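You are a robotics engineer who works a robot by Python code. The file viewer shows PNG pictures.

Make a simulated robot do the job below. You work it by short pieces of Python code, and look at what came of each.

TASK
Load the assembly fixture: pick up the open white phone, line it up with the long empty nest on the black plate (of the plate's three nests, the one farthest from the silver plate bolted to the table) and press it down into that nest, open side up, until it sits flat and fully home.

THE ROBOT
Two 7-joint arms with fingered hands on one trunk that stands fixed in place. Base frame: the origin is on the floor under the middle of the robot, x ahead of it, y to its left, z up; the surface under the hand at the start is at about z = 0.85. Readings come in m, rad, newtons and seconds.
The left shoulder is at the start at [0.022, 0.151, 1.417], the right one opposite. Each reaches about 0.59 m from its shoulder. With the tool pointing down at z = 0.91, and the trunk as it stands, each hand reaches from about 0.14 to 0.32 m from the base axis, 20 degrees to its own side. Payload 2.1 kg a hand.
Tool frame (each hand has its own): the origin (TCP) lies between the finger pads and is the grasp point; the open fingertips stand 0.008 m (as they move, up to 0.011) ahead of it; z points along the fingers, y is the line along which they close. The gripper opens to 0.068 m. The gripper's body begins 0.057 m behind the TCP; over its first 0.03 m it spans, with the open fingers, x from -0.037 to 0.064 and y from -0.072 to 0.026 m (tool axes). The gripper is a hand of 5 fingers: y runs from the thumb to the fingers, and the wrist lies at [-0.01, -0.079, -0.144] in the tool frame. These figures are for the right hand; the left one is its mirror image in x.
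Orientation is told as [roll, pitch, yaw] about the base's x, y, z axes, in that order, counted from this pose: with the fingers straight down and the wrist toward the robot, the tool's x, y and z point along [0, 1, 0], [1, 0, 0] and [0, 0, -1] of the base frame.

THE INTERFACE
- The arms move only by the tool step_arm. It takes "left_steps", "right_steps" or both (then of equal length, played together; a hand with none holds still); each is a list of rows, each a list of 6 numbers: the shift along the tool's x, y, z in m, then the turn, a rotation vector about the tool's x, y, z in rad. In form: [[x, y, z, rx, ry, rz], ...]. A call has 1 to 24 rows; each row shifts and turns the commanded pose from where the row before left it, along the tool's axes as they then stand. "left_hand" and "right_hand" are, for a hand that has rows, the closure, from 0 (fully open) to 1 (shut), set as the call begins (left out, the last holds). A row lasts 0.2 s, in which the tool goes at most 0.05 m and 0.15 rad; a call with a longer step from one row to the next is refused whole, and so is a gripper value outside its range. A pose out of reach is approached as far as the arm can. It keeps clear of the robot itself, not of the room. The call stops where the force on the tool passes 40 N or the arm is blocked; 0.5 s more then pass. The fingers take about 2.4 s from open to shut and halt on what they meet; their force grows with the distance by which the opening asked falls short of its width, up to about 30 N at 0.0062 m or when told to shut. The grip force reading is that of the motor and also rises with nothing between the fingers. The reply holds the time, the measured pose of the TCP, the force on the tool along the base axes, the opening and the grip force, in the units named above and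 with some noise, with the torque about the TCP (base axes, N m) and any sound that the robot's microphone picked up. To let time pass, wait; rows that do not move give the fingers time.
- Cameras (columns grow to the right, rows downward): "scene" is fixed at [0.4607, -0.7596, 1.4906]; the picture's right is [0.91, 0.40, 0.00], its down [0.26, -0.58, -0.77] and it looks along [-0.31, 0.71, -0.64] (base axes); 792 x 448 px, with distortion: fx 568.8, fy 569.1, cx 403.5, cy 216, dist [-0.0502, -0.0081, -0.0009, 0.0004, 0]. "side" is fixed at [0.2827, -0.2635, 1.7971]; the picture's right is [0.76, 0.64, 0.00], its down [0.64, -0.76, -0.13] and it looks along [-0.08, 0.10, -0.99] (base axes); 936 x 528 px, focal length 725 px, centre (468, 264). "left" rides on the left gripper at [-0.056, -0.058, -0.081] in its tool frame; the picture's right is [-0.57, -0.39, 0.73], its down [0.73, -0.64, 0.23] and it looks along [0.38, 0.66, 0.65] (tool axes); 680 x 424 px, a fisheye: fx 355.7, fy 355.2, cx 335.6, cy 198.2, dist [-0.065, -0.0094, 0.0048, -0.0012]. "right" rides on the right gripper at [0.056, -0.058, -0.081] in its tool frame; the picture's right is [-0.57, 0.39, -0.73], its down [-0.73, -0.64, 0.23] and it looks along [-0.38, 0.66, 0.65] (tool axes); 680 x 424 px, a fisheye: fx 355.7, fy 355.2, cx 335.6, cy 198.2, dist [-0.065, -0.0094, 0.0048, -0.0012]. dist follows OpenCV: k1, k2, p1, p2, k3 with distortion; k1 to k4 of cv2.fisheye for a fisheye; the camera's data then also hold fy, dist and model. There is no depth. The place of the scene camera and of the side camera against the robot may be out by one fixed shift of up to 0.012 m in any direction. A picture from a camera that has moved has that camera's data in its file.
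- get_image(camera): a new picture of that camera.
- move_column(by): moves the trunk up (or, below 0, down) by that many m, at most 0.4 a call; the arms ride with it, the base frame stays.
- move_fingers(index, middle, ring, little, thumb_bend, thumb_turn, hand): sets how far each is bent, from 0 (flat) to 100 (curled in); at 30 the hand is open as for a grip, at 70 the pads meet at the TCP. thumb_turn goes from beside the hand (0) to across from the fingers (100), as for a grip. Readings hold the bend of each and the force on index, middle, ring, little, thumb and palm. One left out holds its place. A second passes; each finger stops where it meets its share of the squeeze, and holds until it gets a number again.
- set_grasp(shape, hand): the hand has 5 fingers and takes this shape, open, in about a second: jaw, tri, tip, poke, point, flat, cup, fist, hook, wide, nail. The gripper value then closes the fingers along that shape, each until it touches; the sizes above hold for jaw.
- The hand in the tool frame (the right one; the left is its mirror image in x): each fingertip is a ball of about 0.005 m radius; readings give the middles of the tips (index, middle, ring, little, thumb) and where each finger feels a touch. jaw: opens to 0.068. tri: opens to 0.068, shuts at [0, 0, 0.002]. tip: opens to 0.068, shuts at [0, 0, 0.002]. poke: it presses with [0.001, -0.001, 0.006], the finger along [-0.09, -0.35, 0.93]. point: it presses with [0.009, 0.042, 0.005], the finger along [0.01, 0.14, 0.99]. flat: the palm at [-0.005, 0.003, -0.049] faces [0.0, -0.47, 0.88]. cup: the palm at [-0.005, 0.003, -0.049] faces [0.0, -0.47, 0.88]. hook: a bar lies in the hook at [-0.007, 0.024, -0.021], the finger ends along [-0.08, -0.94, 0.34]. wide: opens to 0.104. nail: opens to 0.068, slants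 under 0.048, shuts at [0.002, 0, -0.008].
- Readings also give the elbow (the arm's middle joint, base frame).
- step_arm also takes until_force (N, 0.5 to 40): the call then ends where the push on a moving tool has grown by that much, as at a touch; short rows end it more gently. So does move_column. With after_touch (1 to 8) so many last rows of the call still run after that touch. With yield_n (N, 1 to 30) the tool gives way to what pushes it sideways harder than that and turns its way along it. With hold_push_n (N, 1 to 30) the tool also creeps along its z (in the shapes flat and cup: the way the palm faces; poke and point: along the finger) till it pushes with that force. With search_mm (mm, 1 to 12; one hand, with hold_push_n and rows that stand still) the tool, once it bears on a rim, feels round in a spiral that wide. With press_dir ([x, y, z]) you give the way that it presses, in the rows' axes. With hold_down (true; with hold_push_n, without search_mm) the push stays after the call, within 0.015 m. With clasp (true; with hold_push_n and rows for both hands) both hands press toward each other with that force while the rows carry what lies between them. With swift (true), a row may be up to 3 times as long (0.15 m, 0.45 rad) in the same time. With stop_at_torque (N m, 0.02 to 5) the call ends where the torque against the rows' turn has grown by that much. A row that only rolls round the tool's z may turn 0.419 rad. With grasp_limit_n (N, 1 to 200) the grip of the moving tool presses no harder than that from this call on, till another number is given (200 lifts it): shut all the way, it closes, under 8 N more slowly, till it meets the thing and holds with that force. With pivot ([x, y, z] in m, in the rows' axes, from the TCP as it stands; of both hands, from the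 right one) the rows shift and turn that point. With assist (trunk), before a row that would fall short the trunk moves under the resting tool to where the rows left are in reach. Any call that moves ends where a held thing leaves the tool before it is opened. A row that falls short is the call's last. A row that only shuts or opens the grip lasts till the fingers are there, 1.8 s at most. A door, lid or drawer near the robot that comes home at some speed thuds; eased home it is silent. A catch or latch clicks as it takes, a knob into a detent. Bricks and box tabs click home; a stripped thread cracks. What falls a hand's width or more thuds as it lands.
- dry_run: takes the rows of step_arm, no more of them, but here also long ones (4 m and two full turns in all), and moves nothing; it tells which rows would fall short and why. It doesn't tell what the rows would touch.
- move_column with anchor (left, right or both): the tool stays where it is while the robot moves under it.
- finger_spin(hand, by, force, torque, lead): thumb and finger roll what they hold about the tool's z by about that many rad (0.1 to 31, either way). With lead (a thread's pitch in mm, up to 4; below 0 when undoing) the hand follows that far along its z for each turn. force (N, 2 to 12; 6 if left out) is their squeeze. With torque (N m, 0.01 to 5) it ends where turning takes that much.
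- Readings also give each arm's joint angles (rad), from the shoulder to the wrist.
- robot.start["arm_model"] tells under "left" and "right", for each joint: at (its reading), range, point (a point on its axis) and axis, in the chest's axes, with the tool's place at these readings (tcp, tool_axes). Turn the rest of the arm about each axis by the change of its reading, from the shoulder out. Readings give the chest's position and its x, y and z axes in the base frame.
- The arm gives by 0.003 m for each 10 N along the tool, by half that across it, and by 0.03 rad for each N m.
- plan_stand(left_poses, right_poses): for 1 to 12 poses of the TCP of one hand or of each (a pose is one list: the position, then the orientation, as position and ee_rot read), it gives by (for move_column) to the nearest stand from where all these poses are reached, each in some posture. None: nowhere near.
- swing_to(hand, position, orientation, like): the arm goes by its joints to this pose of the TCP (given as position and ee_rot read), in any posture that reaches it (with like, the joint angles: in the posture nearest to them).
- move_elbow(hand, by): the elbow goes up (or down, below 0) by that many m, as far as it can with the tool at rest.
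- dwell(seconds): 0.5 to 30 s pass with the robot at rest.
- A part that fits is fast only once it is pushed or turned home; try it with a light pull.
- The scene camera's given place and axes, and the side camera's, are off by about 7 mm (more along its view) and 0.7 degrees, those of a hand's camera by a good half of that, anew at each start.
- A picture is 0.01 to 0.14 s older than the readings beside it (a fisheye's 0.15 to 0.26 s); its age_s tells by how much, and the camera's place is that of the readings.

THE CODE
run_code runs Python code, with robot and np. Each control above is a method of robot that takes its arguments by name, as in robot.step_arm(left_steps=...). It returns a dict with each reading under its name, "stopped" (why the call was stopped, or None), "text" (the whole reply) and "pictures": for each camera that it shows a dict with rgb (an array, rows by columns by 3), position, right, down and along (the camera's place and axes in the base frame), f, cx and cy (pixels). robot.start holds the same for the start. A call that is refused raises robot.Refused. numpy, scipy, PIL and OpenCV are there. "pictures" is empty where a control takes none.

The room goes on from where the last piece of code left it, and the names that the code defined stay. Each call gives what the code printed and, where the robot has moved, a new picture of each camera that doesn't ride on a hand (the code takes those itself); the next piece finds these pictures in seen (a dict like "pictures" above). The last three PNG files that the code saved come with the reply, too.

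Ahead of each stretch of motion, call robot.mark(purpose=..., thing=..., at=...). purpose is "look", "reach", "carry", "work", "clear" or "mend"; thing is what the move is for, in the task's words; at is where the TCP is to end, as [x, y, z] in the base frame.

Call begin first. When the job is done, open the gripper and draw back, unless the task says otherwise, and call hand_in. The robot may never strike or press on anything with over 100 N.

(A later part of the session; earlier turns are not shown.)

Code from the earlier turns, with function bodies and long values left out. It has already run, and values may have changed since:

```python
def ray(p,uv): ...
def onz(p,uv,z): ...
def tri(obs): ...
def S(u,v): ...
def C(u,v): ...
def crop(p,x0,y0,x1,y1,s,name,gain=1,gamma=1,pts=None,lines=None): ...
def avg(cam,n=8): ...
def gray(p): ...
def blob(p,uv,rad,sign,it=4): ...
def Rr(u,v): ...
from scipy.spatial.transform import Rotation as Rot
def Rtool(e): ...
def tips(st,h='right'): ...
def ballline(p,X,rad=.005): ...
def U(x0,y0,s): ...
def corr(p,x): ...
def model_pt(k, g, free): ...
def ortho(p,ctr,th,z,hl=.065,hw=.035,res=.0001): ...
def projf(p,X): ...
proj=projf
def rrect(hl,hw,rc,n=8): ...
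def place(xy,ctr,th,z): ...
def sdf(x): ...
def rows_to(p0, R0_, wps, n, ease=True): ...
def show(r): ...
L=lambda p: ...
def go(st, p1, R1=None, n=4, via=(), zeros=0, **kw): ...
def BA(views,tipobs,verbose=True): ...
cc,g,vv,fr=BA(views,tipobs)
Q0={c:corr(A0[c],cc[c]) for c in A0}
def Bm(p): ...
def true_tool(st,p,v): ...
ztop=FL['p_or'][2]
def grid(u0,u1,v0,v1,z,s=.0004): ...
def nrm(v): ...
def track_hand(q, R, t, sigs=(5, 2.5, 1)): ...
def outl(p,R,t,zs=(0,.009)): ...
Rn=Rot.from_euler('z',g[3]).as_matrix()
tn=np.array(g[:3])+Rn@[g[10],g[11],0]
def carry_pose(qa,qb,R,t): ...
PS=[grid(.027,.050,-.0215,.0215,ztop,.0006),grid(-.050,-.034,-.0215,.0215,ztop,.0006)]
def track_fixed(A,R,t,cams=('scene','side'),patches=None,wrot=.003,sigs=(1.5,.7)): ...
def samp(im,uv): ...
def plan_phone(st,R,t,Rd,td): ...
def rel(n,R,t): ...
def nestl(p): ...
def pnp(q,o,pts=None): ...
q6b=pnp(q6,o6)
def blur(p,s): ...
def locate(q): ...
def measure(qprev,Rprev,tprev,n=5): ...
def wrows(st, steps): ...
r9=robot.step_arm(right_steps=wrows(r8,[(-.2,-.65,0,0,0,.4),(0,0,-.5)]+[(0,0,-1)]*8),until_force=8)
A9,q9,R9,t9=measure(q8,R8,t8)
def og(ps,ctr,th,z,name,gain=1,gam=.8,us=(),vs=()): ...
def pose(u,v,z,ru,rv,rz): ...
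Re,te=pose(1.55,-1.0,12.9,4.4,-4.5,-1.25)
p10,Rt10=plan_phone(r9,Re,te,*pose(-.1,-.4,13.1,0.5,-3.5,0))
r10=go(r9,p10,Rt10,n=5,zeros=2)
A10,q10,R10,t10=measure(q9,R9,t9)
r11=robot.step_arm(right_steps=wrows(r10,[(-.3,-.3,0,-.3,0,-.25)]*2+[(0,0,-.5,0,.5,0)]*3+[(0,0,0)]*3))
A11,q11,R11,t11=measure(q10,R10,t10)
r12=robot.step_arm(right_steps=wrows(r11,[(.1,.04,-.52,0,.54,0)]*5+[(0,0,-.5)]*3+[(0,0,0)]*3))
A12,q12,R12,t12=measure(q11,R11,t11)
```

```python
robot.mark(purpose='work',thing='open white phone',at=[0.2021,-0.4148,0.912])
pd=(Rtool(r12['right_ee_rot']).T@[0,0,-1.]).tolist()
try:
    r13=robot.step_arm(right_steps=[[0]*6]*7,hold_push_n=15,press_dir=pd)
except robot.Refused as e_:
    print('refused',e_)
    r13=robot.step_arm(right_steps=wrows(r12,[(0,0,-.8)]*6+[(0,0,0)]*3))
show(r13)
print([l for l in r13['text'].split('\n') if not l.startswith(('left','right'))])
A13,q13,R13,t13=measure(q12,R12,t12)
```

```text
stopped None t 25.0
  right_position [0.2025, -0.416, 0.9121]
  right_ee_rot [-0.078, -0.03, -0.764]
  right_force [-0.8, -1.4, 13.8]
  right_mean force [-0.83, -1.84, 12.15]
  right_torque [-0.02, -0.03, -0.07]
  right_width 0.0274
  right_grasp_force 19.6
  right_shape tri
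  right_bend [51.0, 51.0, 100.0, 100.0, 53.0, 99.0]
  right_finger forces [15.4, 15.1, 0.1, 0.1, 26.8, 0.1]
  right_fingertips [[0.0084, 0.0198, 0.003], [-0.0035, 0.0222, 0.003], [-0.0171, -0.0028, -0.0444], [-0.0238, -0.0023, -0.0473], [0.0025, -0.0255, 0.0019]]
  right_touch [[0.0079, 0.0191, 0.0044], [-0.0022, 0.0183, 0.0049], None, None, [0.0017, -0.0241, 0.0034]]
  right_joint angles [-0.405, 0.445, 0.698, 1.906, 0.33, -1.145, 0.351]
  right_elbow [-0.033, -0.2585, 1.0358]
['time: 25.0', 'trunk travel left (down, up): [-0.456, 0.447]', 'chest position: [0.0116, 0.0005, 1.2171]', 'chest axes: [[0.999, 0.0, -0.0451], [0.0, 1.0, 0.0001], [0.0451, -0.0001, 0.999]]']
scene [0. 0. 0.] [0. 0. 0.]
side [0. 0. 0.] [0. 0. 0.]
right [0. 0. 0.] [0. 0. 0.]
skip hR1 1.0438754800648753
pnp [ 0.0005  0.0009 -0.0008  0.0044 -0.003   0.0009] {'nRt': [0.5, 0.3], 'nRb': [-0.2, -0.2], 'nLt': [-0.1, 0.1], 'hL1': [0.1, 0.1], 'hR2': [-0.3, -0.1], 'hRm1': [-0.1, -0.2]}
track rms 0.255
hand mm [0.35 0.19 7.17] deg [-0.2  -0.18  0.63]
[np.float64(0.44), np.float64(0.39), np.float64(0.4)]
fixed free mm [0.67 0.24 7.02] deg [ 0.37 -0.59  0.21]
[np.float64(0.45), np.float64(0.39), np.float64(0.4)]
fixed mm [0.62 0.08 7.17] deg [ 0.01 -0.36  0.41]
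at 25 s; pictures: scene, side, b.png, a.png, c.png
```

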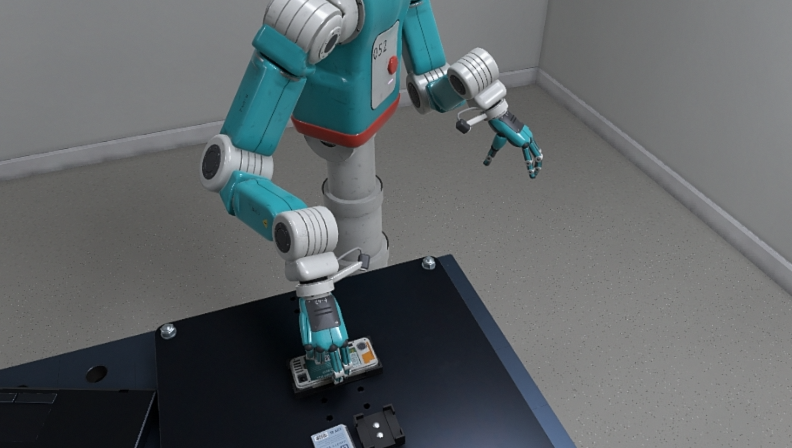

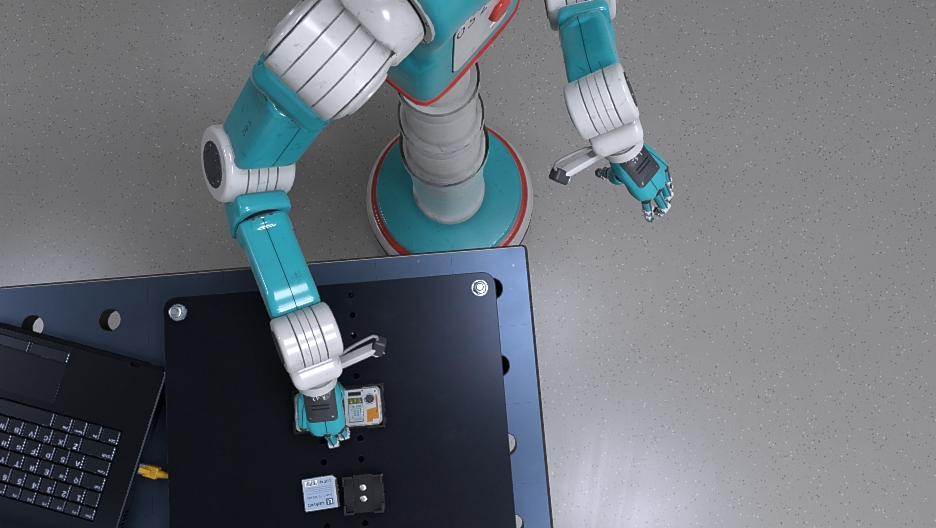

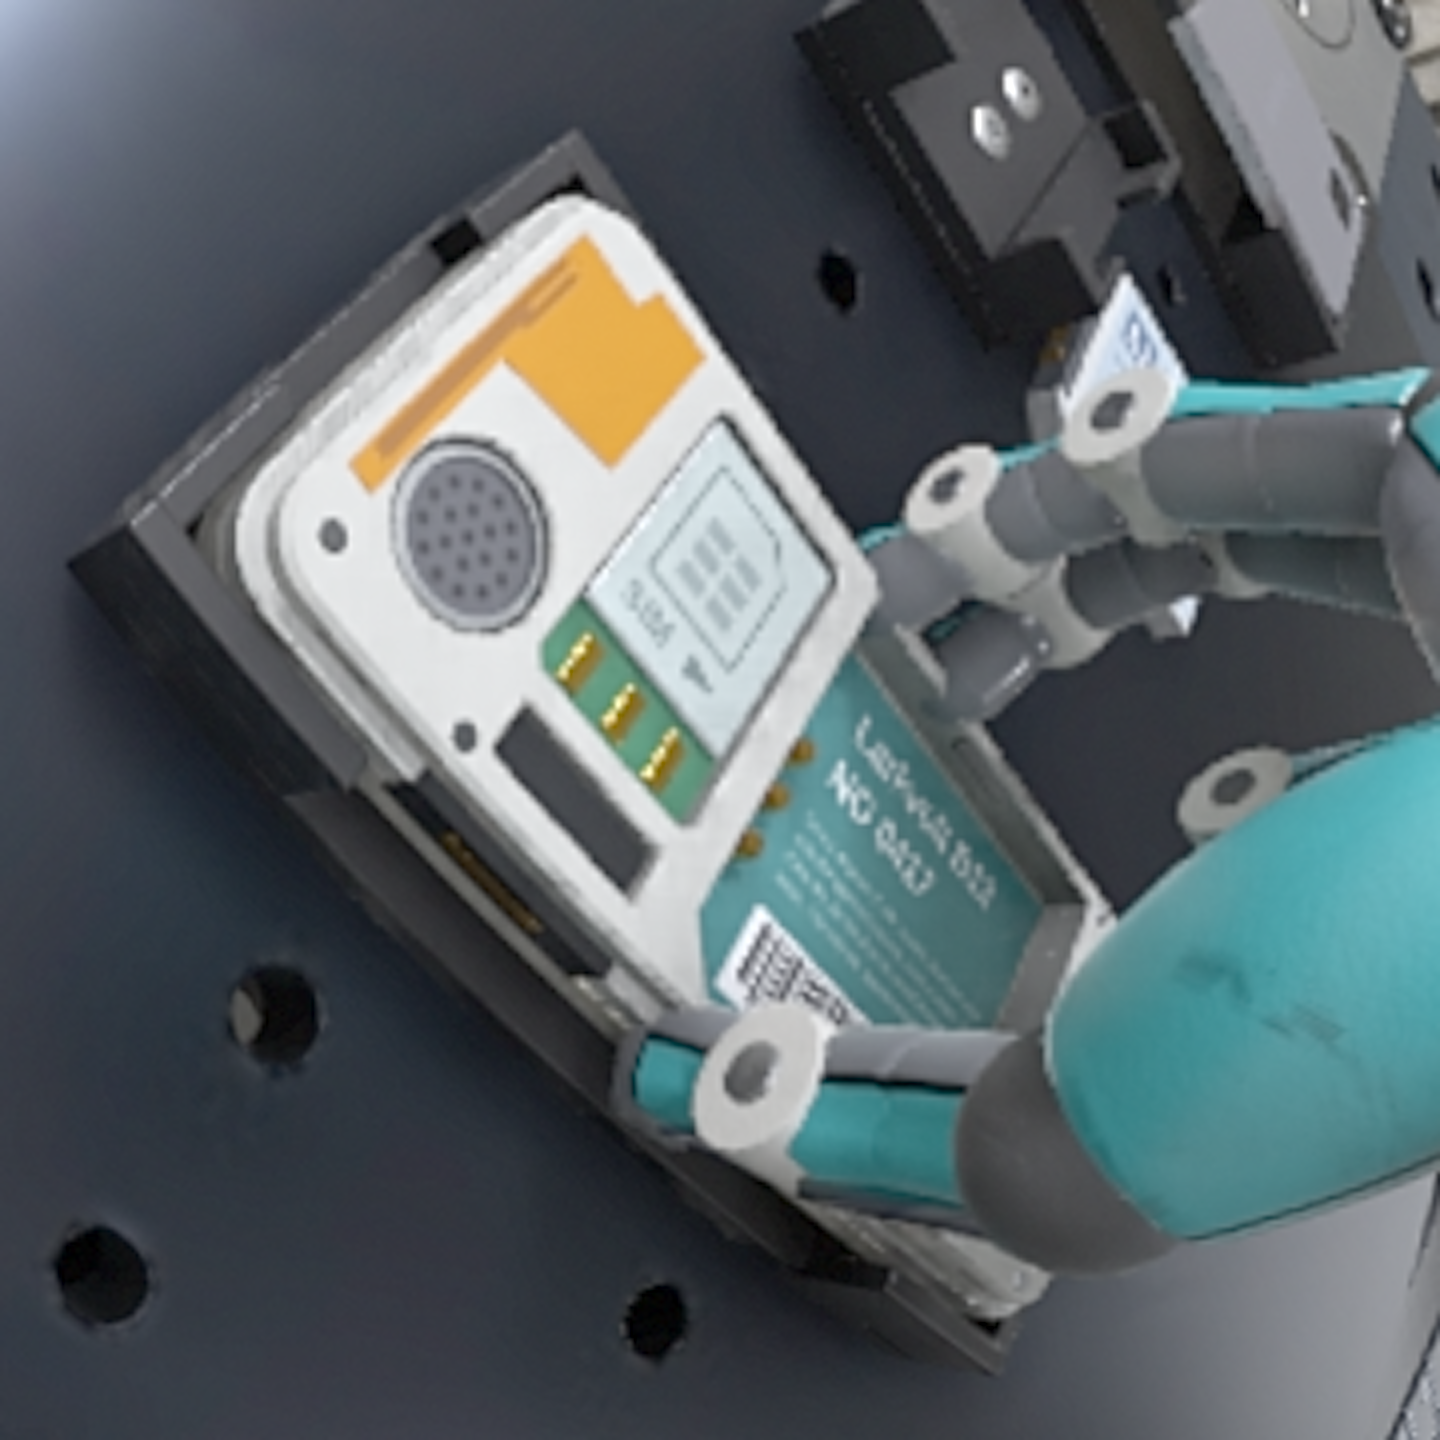

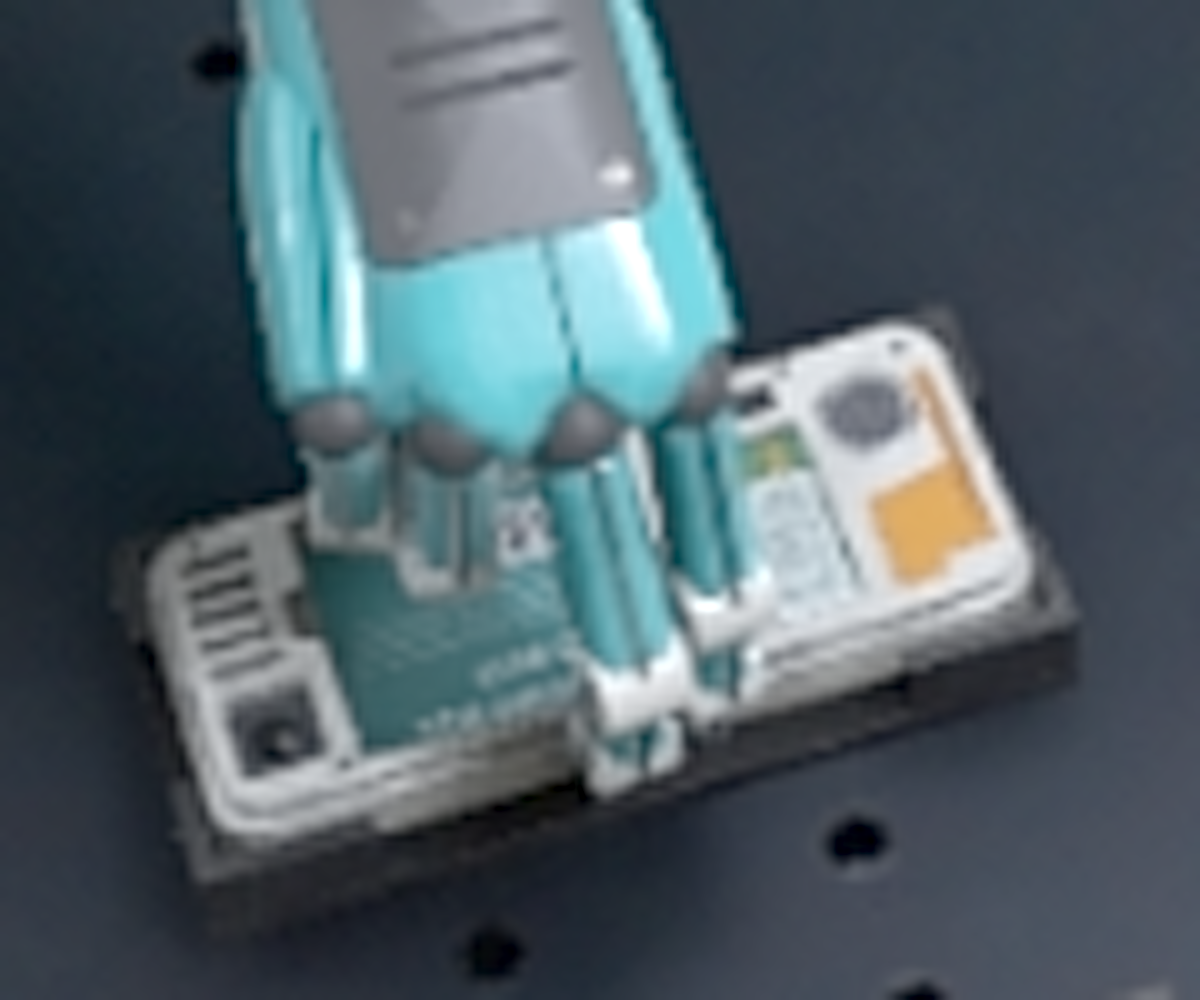

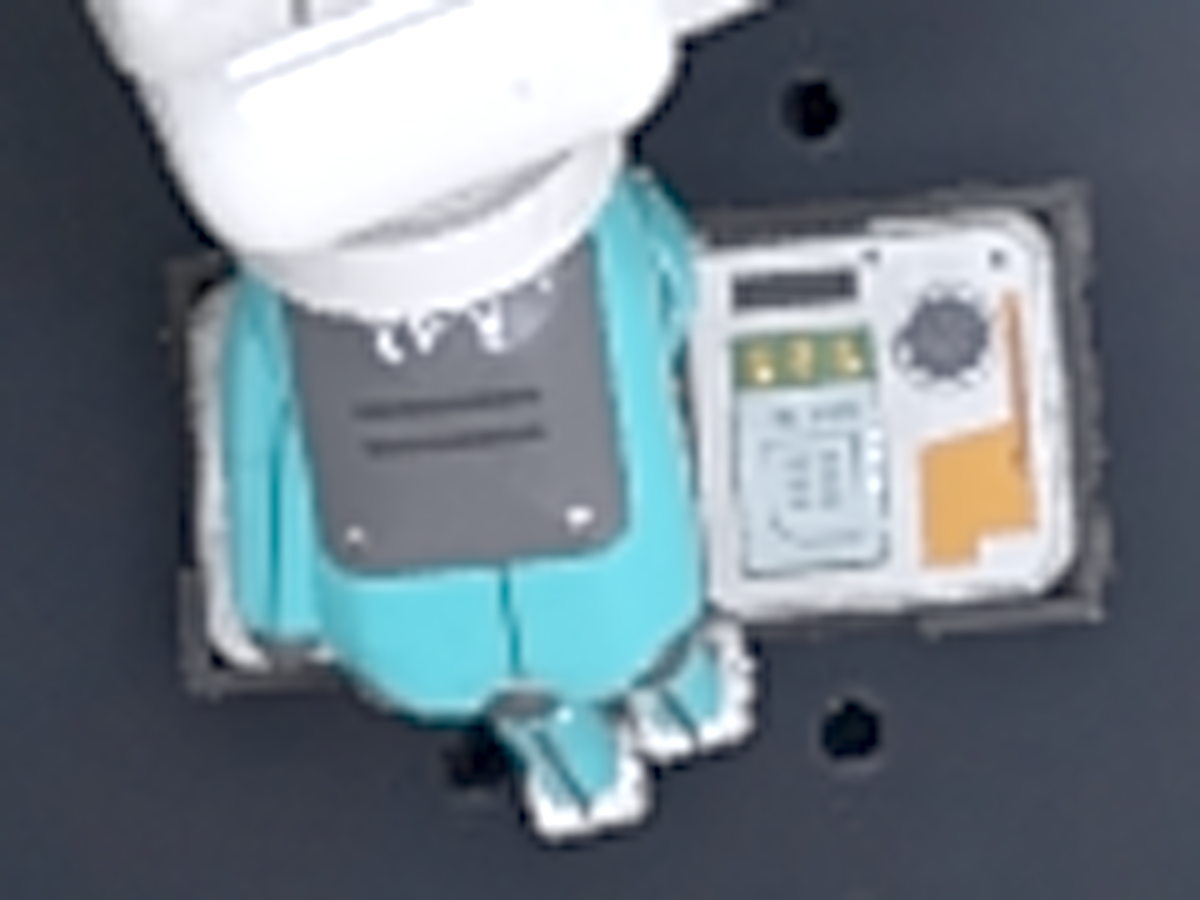

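```python
b=U(170,100,12);c=U(245,350,9);sb=U(280,330,12)
def height(p,top,bot):
    X=onz(p,top,g[2]+g[9])[0];zs=np.linspace(0,.014,281)
    e=np.linalg.norm(proj(p,np.c_[np.tile(X[:2],(281,1)),g[2]+zs])-bot,axis=1);return round(zs[e.argmin()]*1000,2),round(e.min(),2)
print('ledge',height(q6b,b(475,455),b(400,512)),height(q6b,b(530,515),b(455,575)),height(q6b,c(680,248),c(575,222)),height(Q0['scene'],sb(1060,98),sb(1058,135)),height(Q0['scene'],sb(108,368),sb(115,402)))
for nm,(R,t) in dict(hand=(R13,t13)).items():
    print(nm,'corner heights mm',((np.array([[.046,.018,0],[.046,-.018,0],[-.046,.018,0],[-.046,-.018,0]])@R.T+t)[:,2]-g[2])*1000)
crop(q13,285,345,385,415,12,'a.png',gain=2.5,gamma=.7)
crop(q13,120,180,250,310,9,'b.png',gain=2,gamma=.7)
```

```text
ledge (np.float64(8.9), np.float64(0.29)) (np.float64(8.8), np.float64(0.14)) (np.float64(7.15), np.float64(0.11)) (np.float64(7.7), np.float64(0.36)) (np.float64(8.1), np.float64(0.02))
hand corner heights mm [7.255  7.38   6.9615 7.0865]
at 25 s; pictures: a.png, b.png
```

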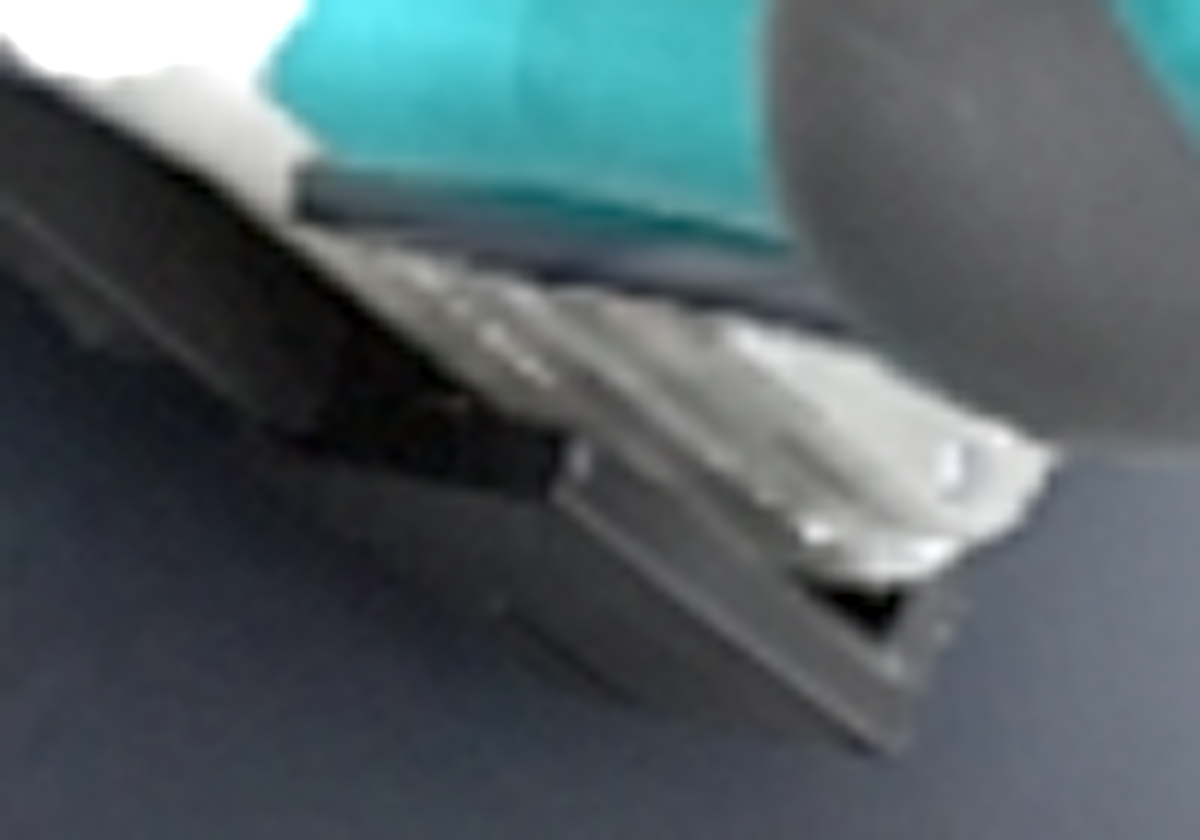

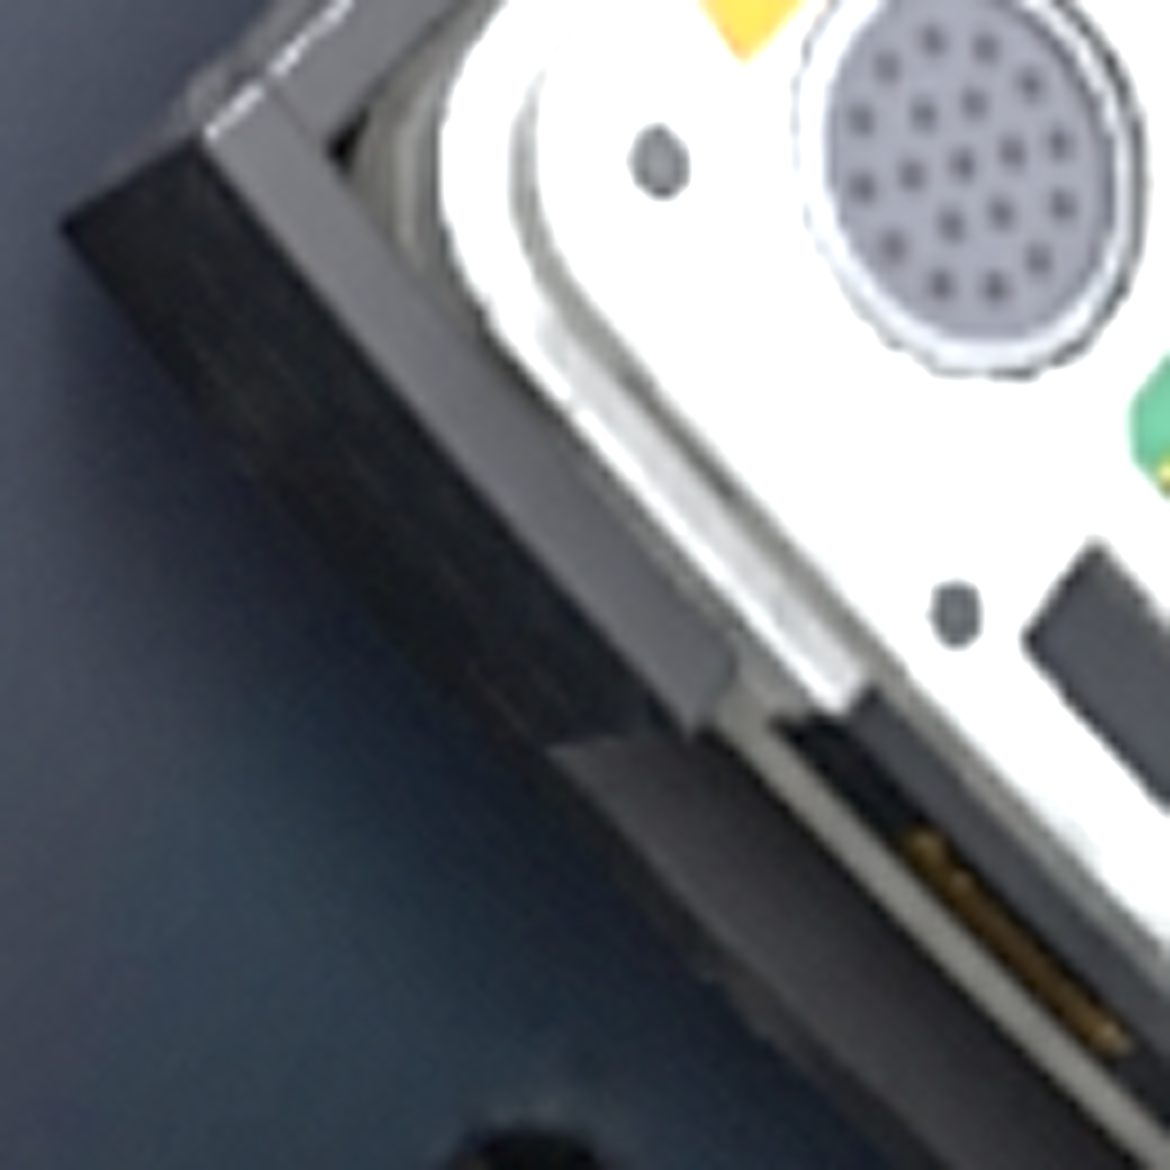

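```python
pend=np.array(r13['right_position'])+Rn@[0,.05,.11]
robot.mark(purpose='clear',thing='open white phone',at=[float(x) for x in pend])
r14=robot.step_arm(right_steps=wrows(r13,[(0,0,1.5),(0,0,1),(0,0,0),(0,0,0)]),right_hand=0.0);show(r14)
if max(r14['right_finger forces'])<1 and r14['right_width']>.048:
    p0=np.array(r14['right_position'])
    r15=go(r14,pend,Rtool([0,0,g[3]-np.pi/2]),n=9,via=[p0+[0,0,.035]])
A15={c:avg(c,5) for c in('scene','side','right')}
PS3={'side':[grid(.010,.050,-.0205,.0205,ztop,.0006),PS[1]],'scene':[grid(.010,.050,-.0205,.0205,ztop,.0006),PS[1]]}
Rf,tf=track_fixed(A15,R13,t13,patches=PS3,wrot=1);rel('fixed free',Rf,tf)
crop(A15['scene'],275,315,395,405,10,'a.png',gain=1.2,gamma=.6)
crop(A15['side'],275,365,395,455,10,'c.png',gain=1.2,gamma=.6)
crop(A15['right'],0,0,680,424,2,'b.png',gain=1.2,gamma=.7)
```

```text
stopped None t 26.3
  right_position [0.2025, -0.4154, 0.9104]
  right_ee_rot [-0.078, -0.024, -0.771]
  right_force [0.1, 0.3, -1.3]
  right_mean force [-0.37, -0.1, 0.03]
  right_torque [-0.02, -0.01, 0.01]
  right_width 0.065
  right_grasp_force 0.1
  right_shape tri
  right_bend [29.0, 30.0, 96.0, 97.0, 33.0, 97.0]
  right_finger forces [0.0, 0.0, 0.1, 0.1, 0.0, 0.0]
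  right_fingertips [[0.0059, 0.0394, 0.0018], [-0.0055, 0.0391, 0.0034], [-0.0165, -0.0047, -0.0368], [-0.0236, -0.0053, -0.0411], [0.0001, -0.0391, 0.0011]]
  right_joint angles [-0.407, 0.438, 0.695, 1.915, 0.323, -1.154, 0.358]
  right_elbow [-0.0342, -0.2585, 1.0371]
stopped None t 28.5
  right_position [0.1659, -0.3799, 1.0224]
  right_ee_rot [-0.009, 0.001, -0.78]
  right_force [0.3, -0.8, -0.5]
  right_torque [0.0, 0.03, -0.03]
  right_width 0.0631
  right_grasp_force 0.1
  right_shape tri
  right_bend [32.0, 30.0, 95.0, 96.0, 34.0, 97.0]
  right_finger forces [0.0, 0.0, 0.0, 0.0, 0.0, 0.0]
  right_fingertips [[0.0063, 0.0381, 0.0016], [-0.0055, 0.0391, 0.0034], [-0.0165, -0.0047, -0.0368], [-0.0236, -0.0053, -0.0411], [0.0001, -0.0391, 0.0011]]
  right_joint angles [-0.529, 0.48, 1.066, 2.41, 0.654, -1.649, 0.431]
  right_elbow [-0.0611, -0.2704, 1.0559]
scene [0. 0. 0.] [0. 0. 0.]
side [0. 0. 0.] [0. 0. 0.]
right [0. 0. 0.] [0. 0. 0.]
[np.float64(0.23), np.float64(0.22), np.float64(0.3), np.float64(0.64)]
fixed free mm [0.49 0.01 7.36] deg [0.26 0.04 0.57]
at 29 s; pictures: scene, side, a.png, c.png, b.png
```

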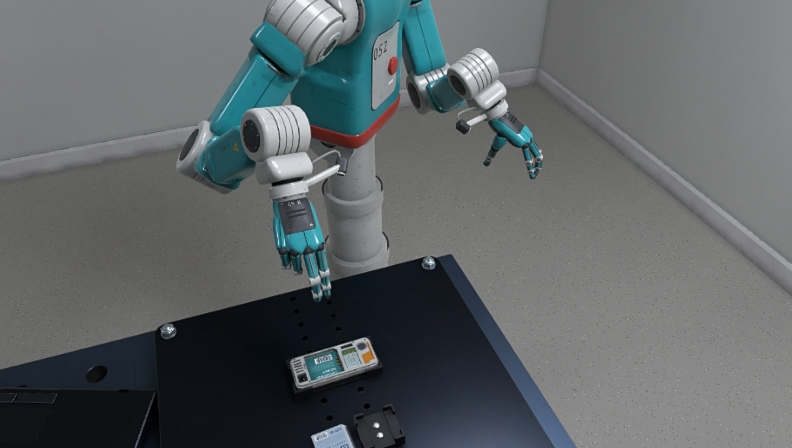

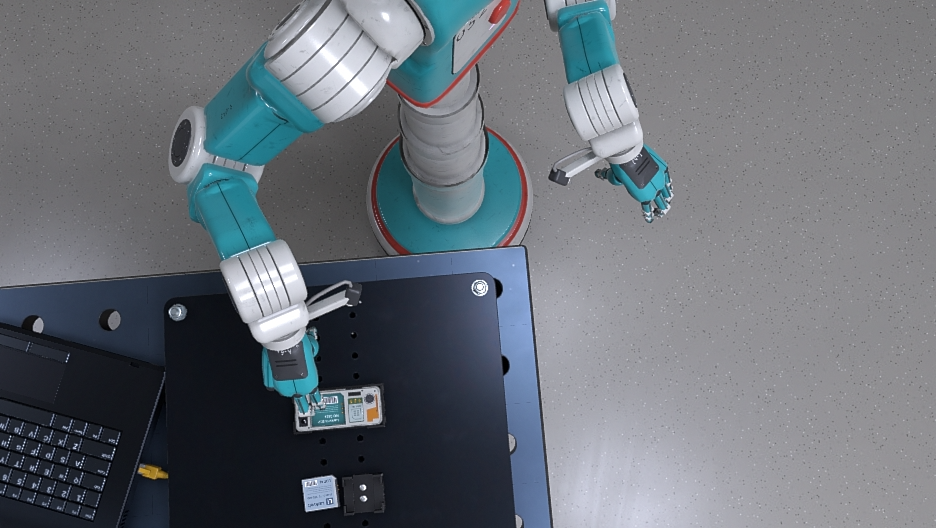

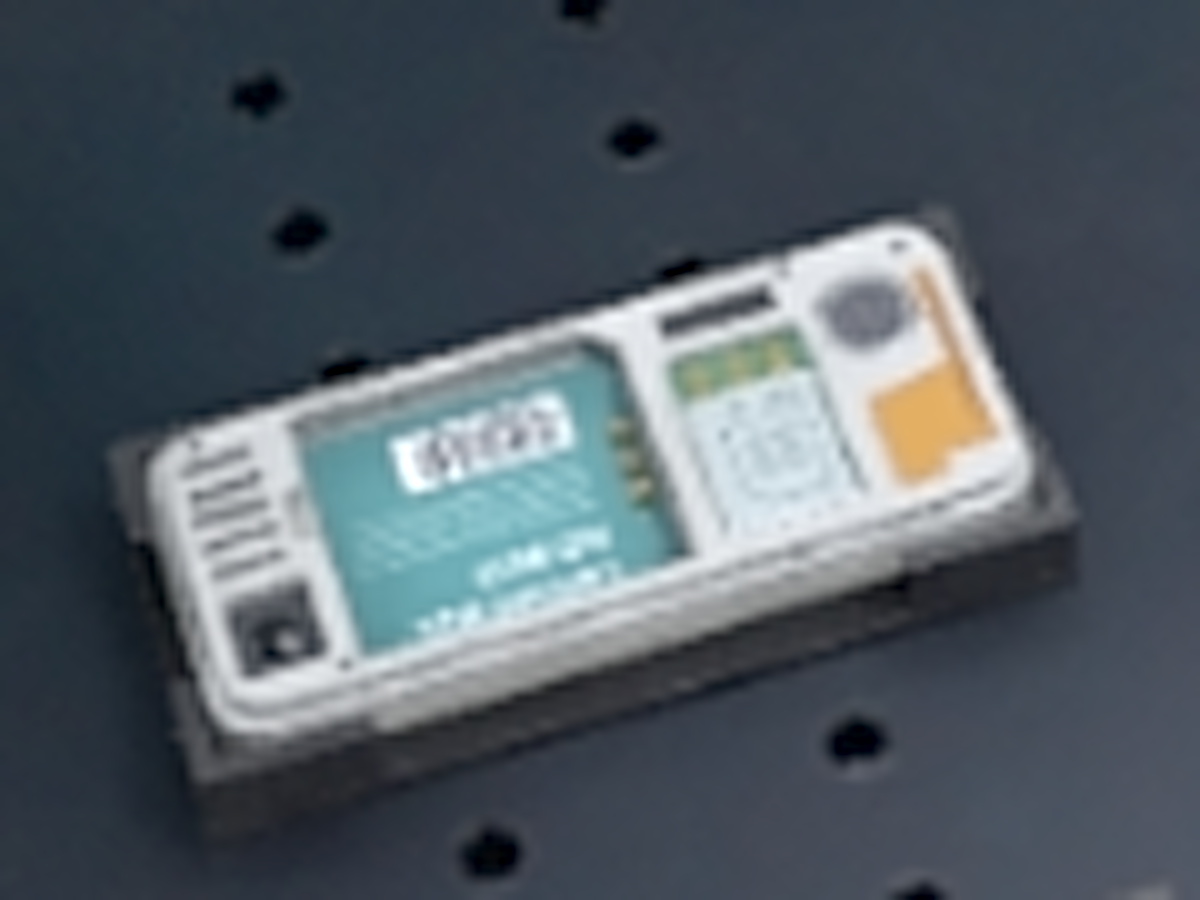

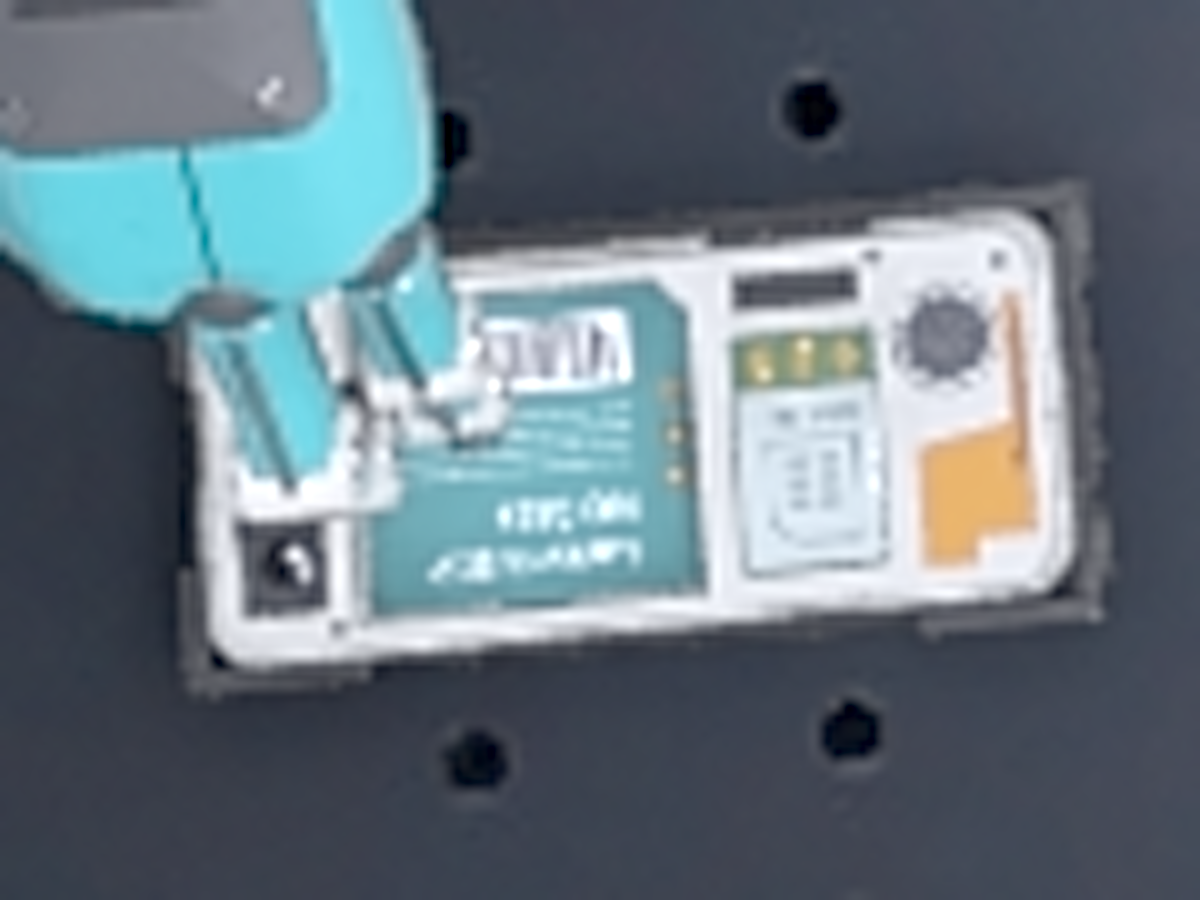

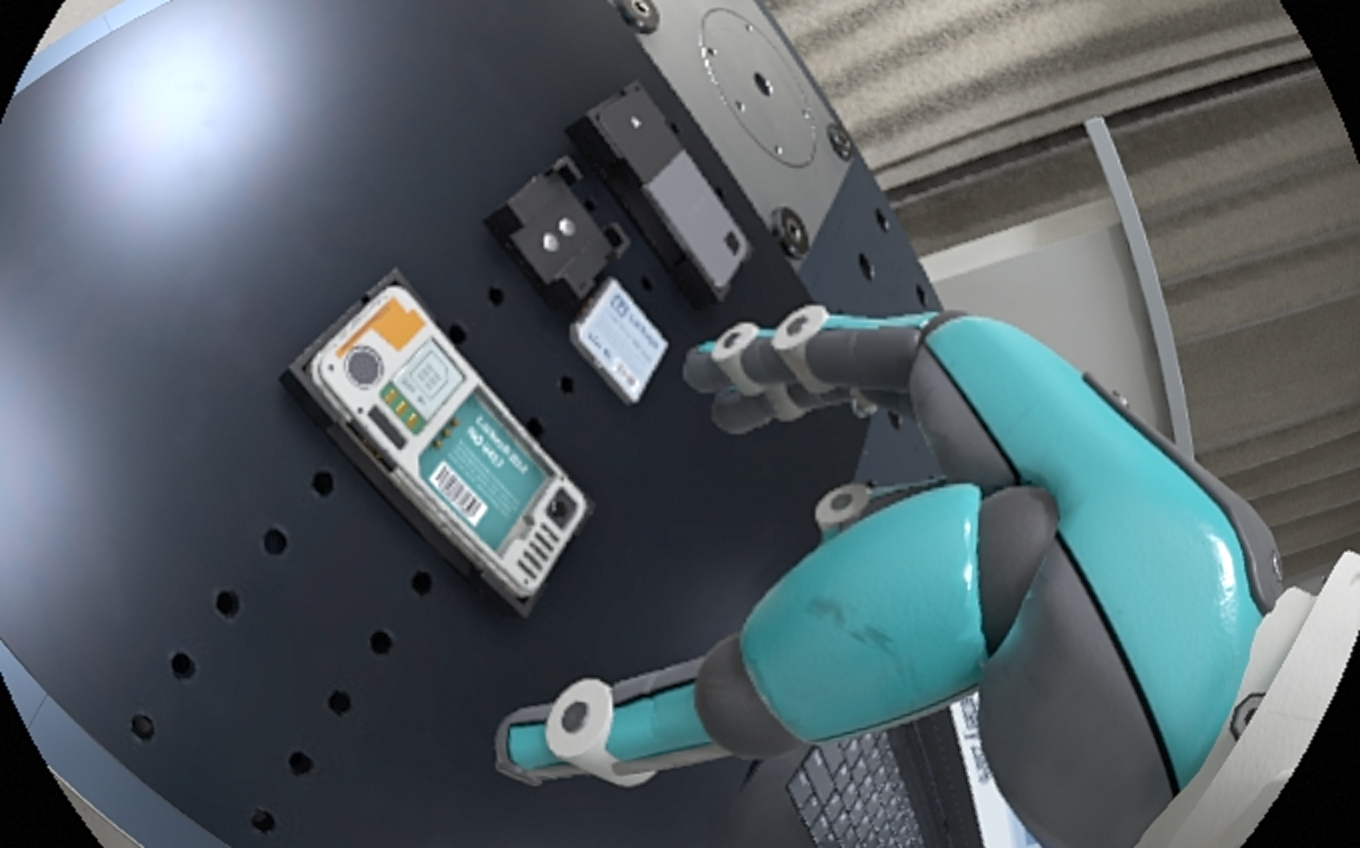

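Request:
hand_in()

```text
Handed in.
```

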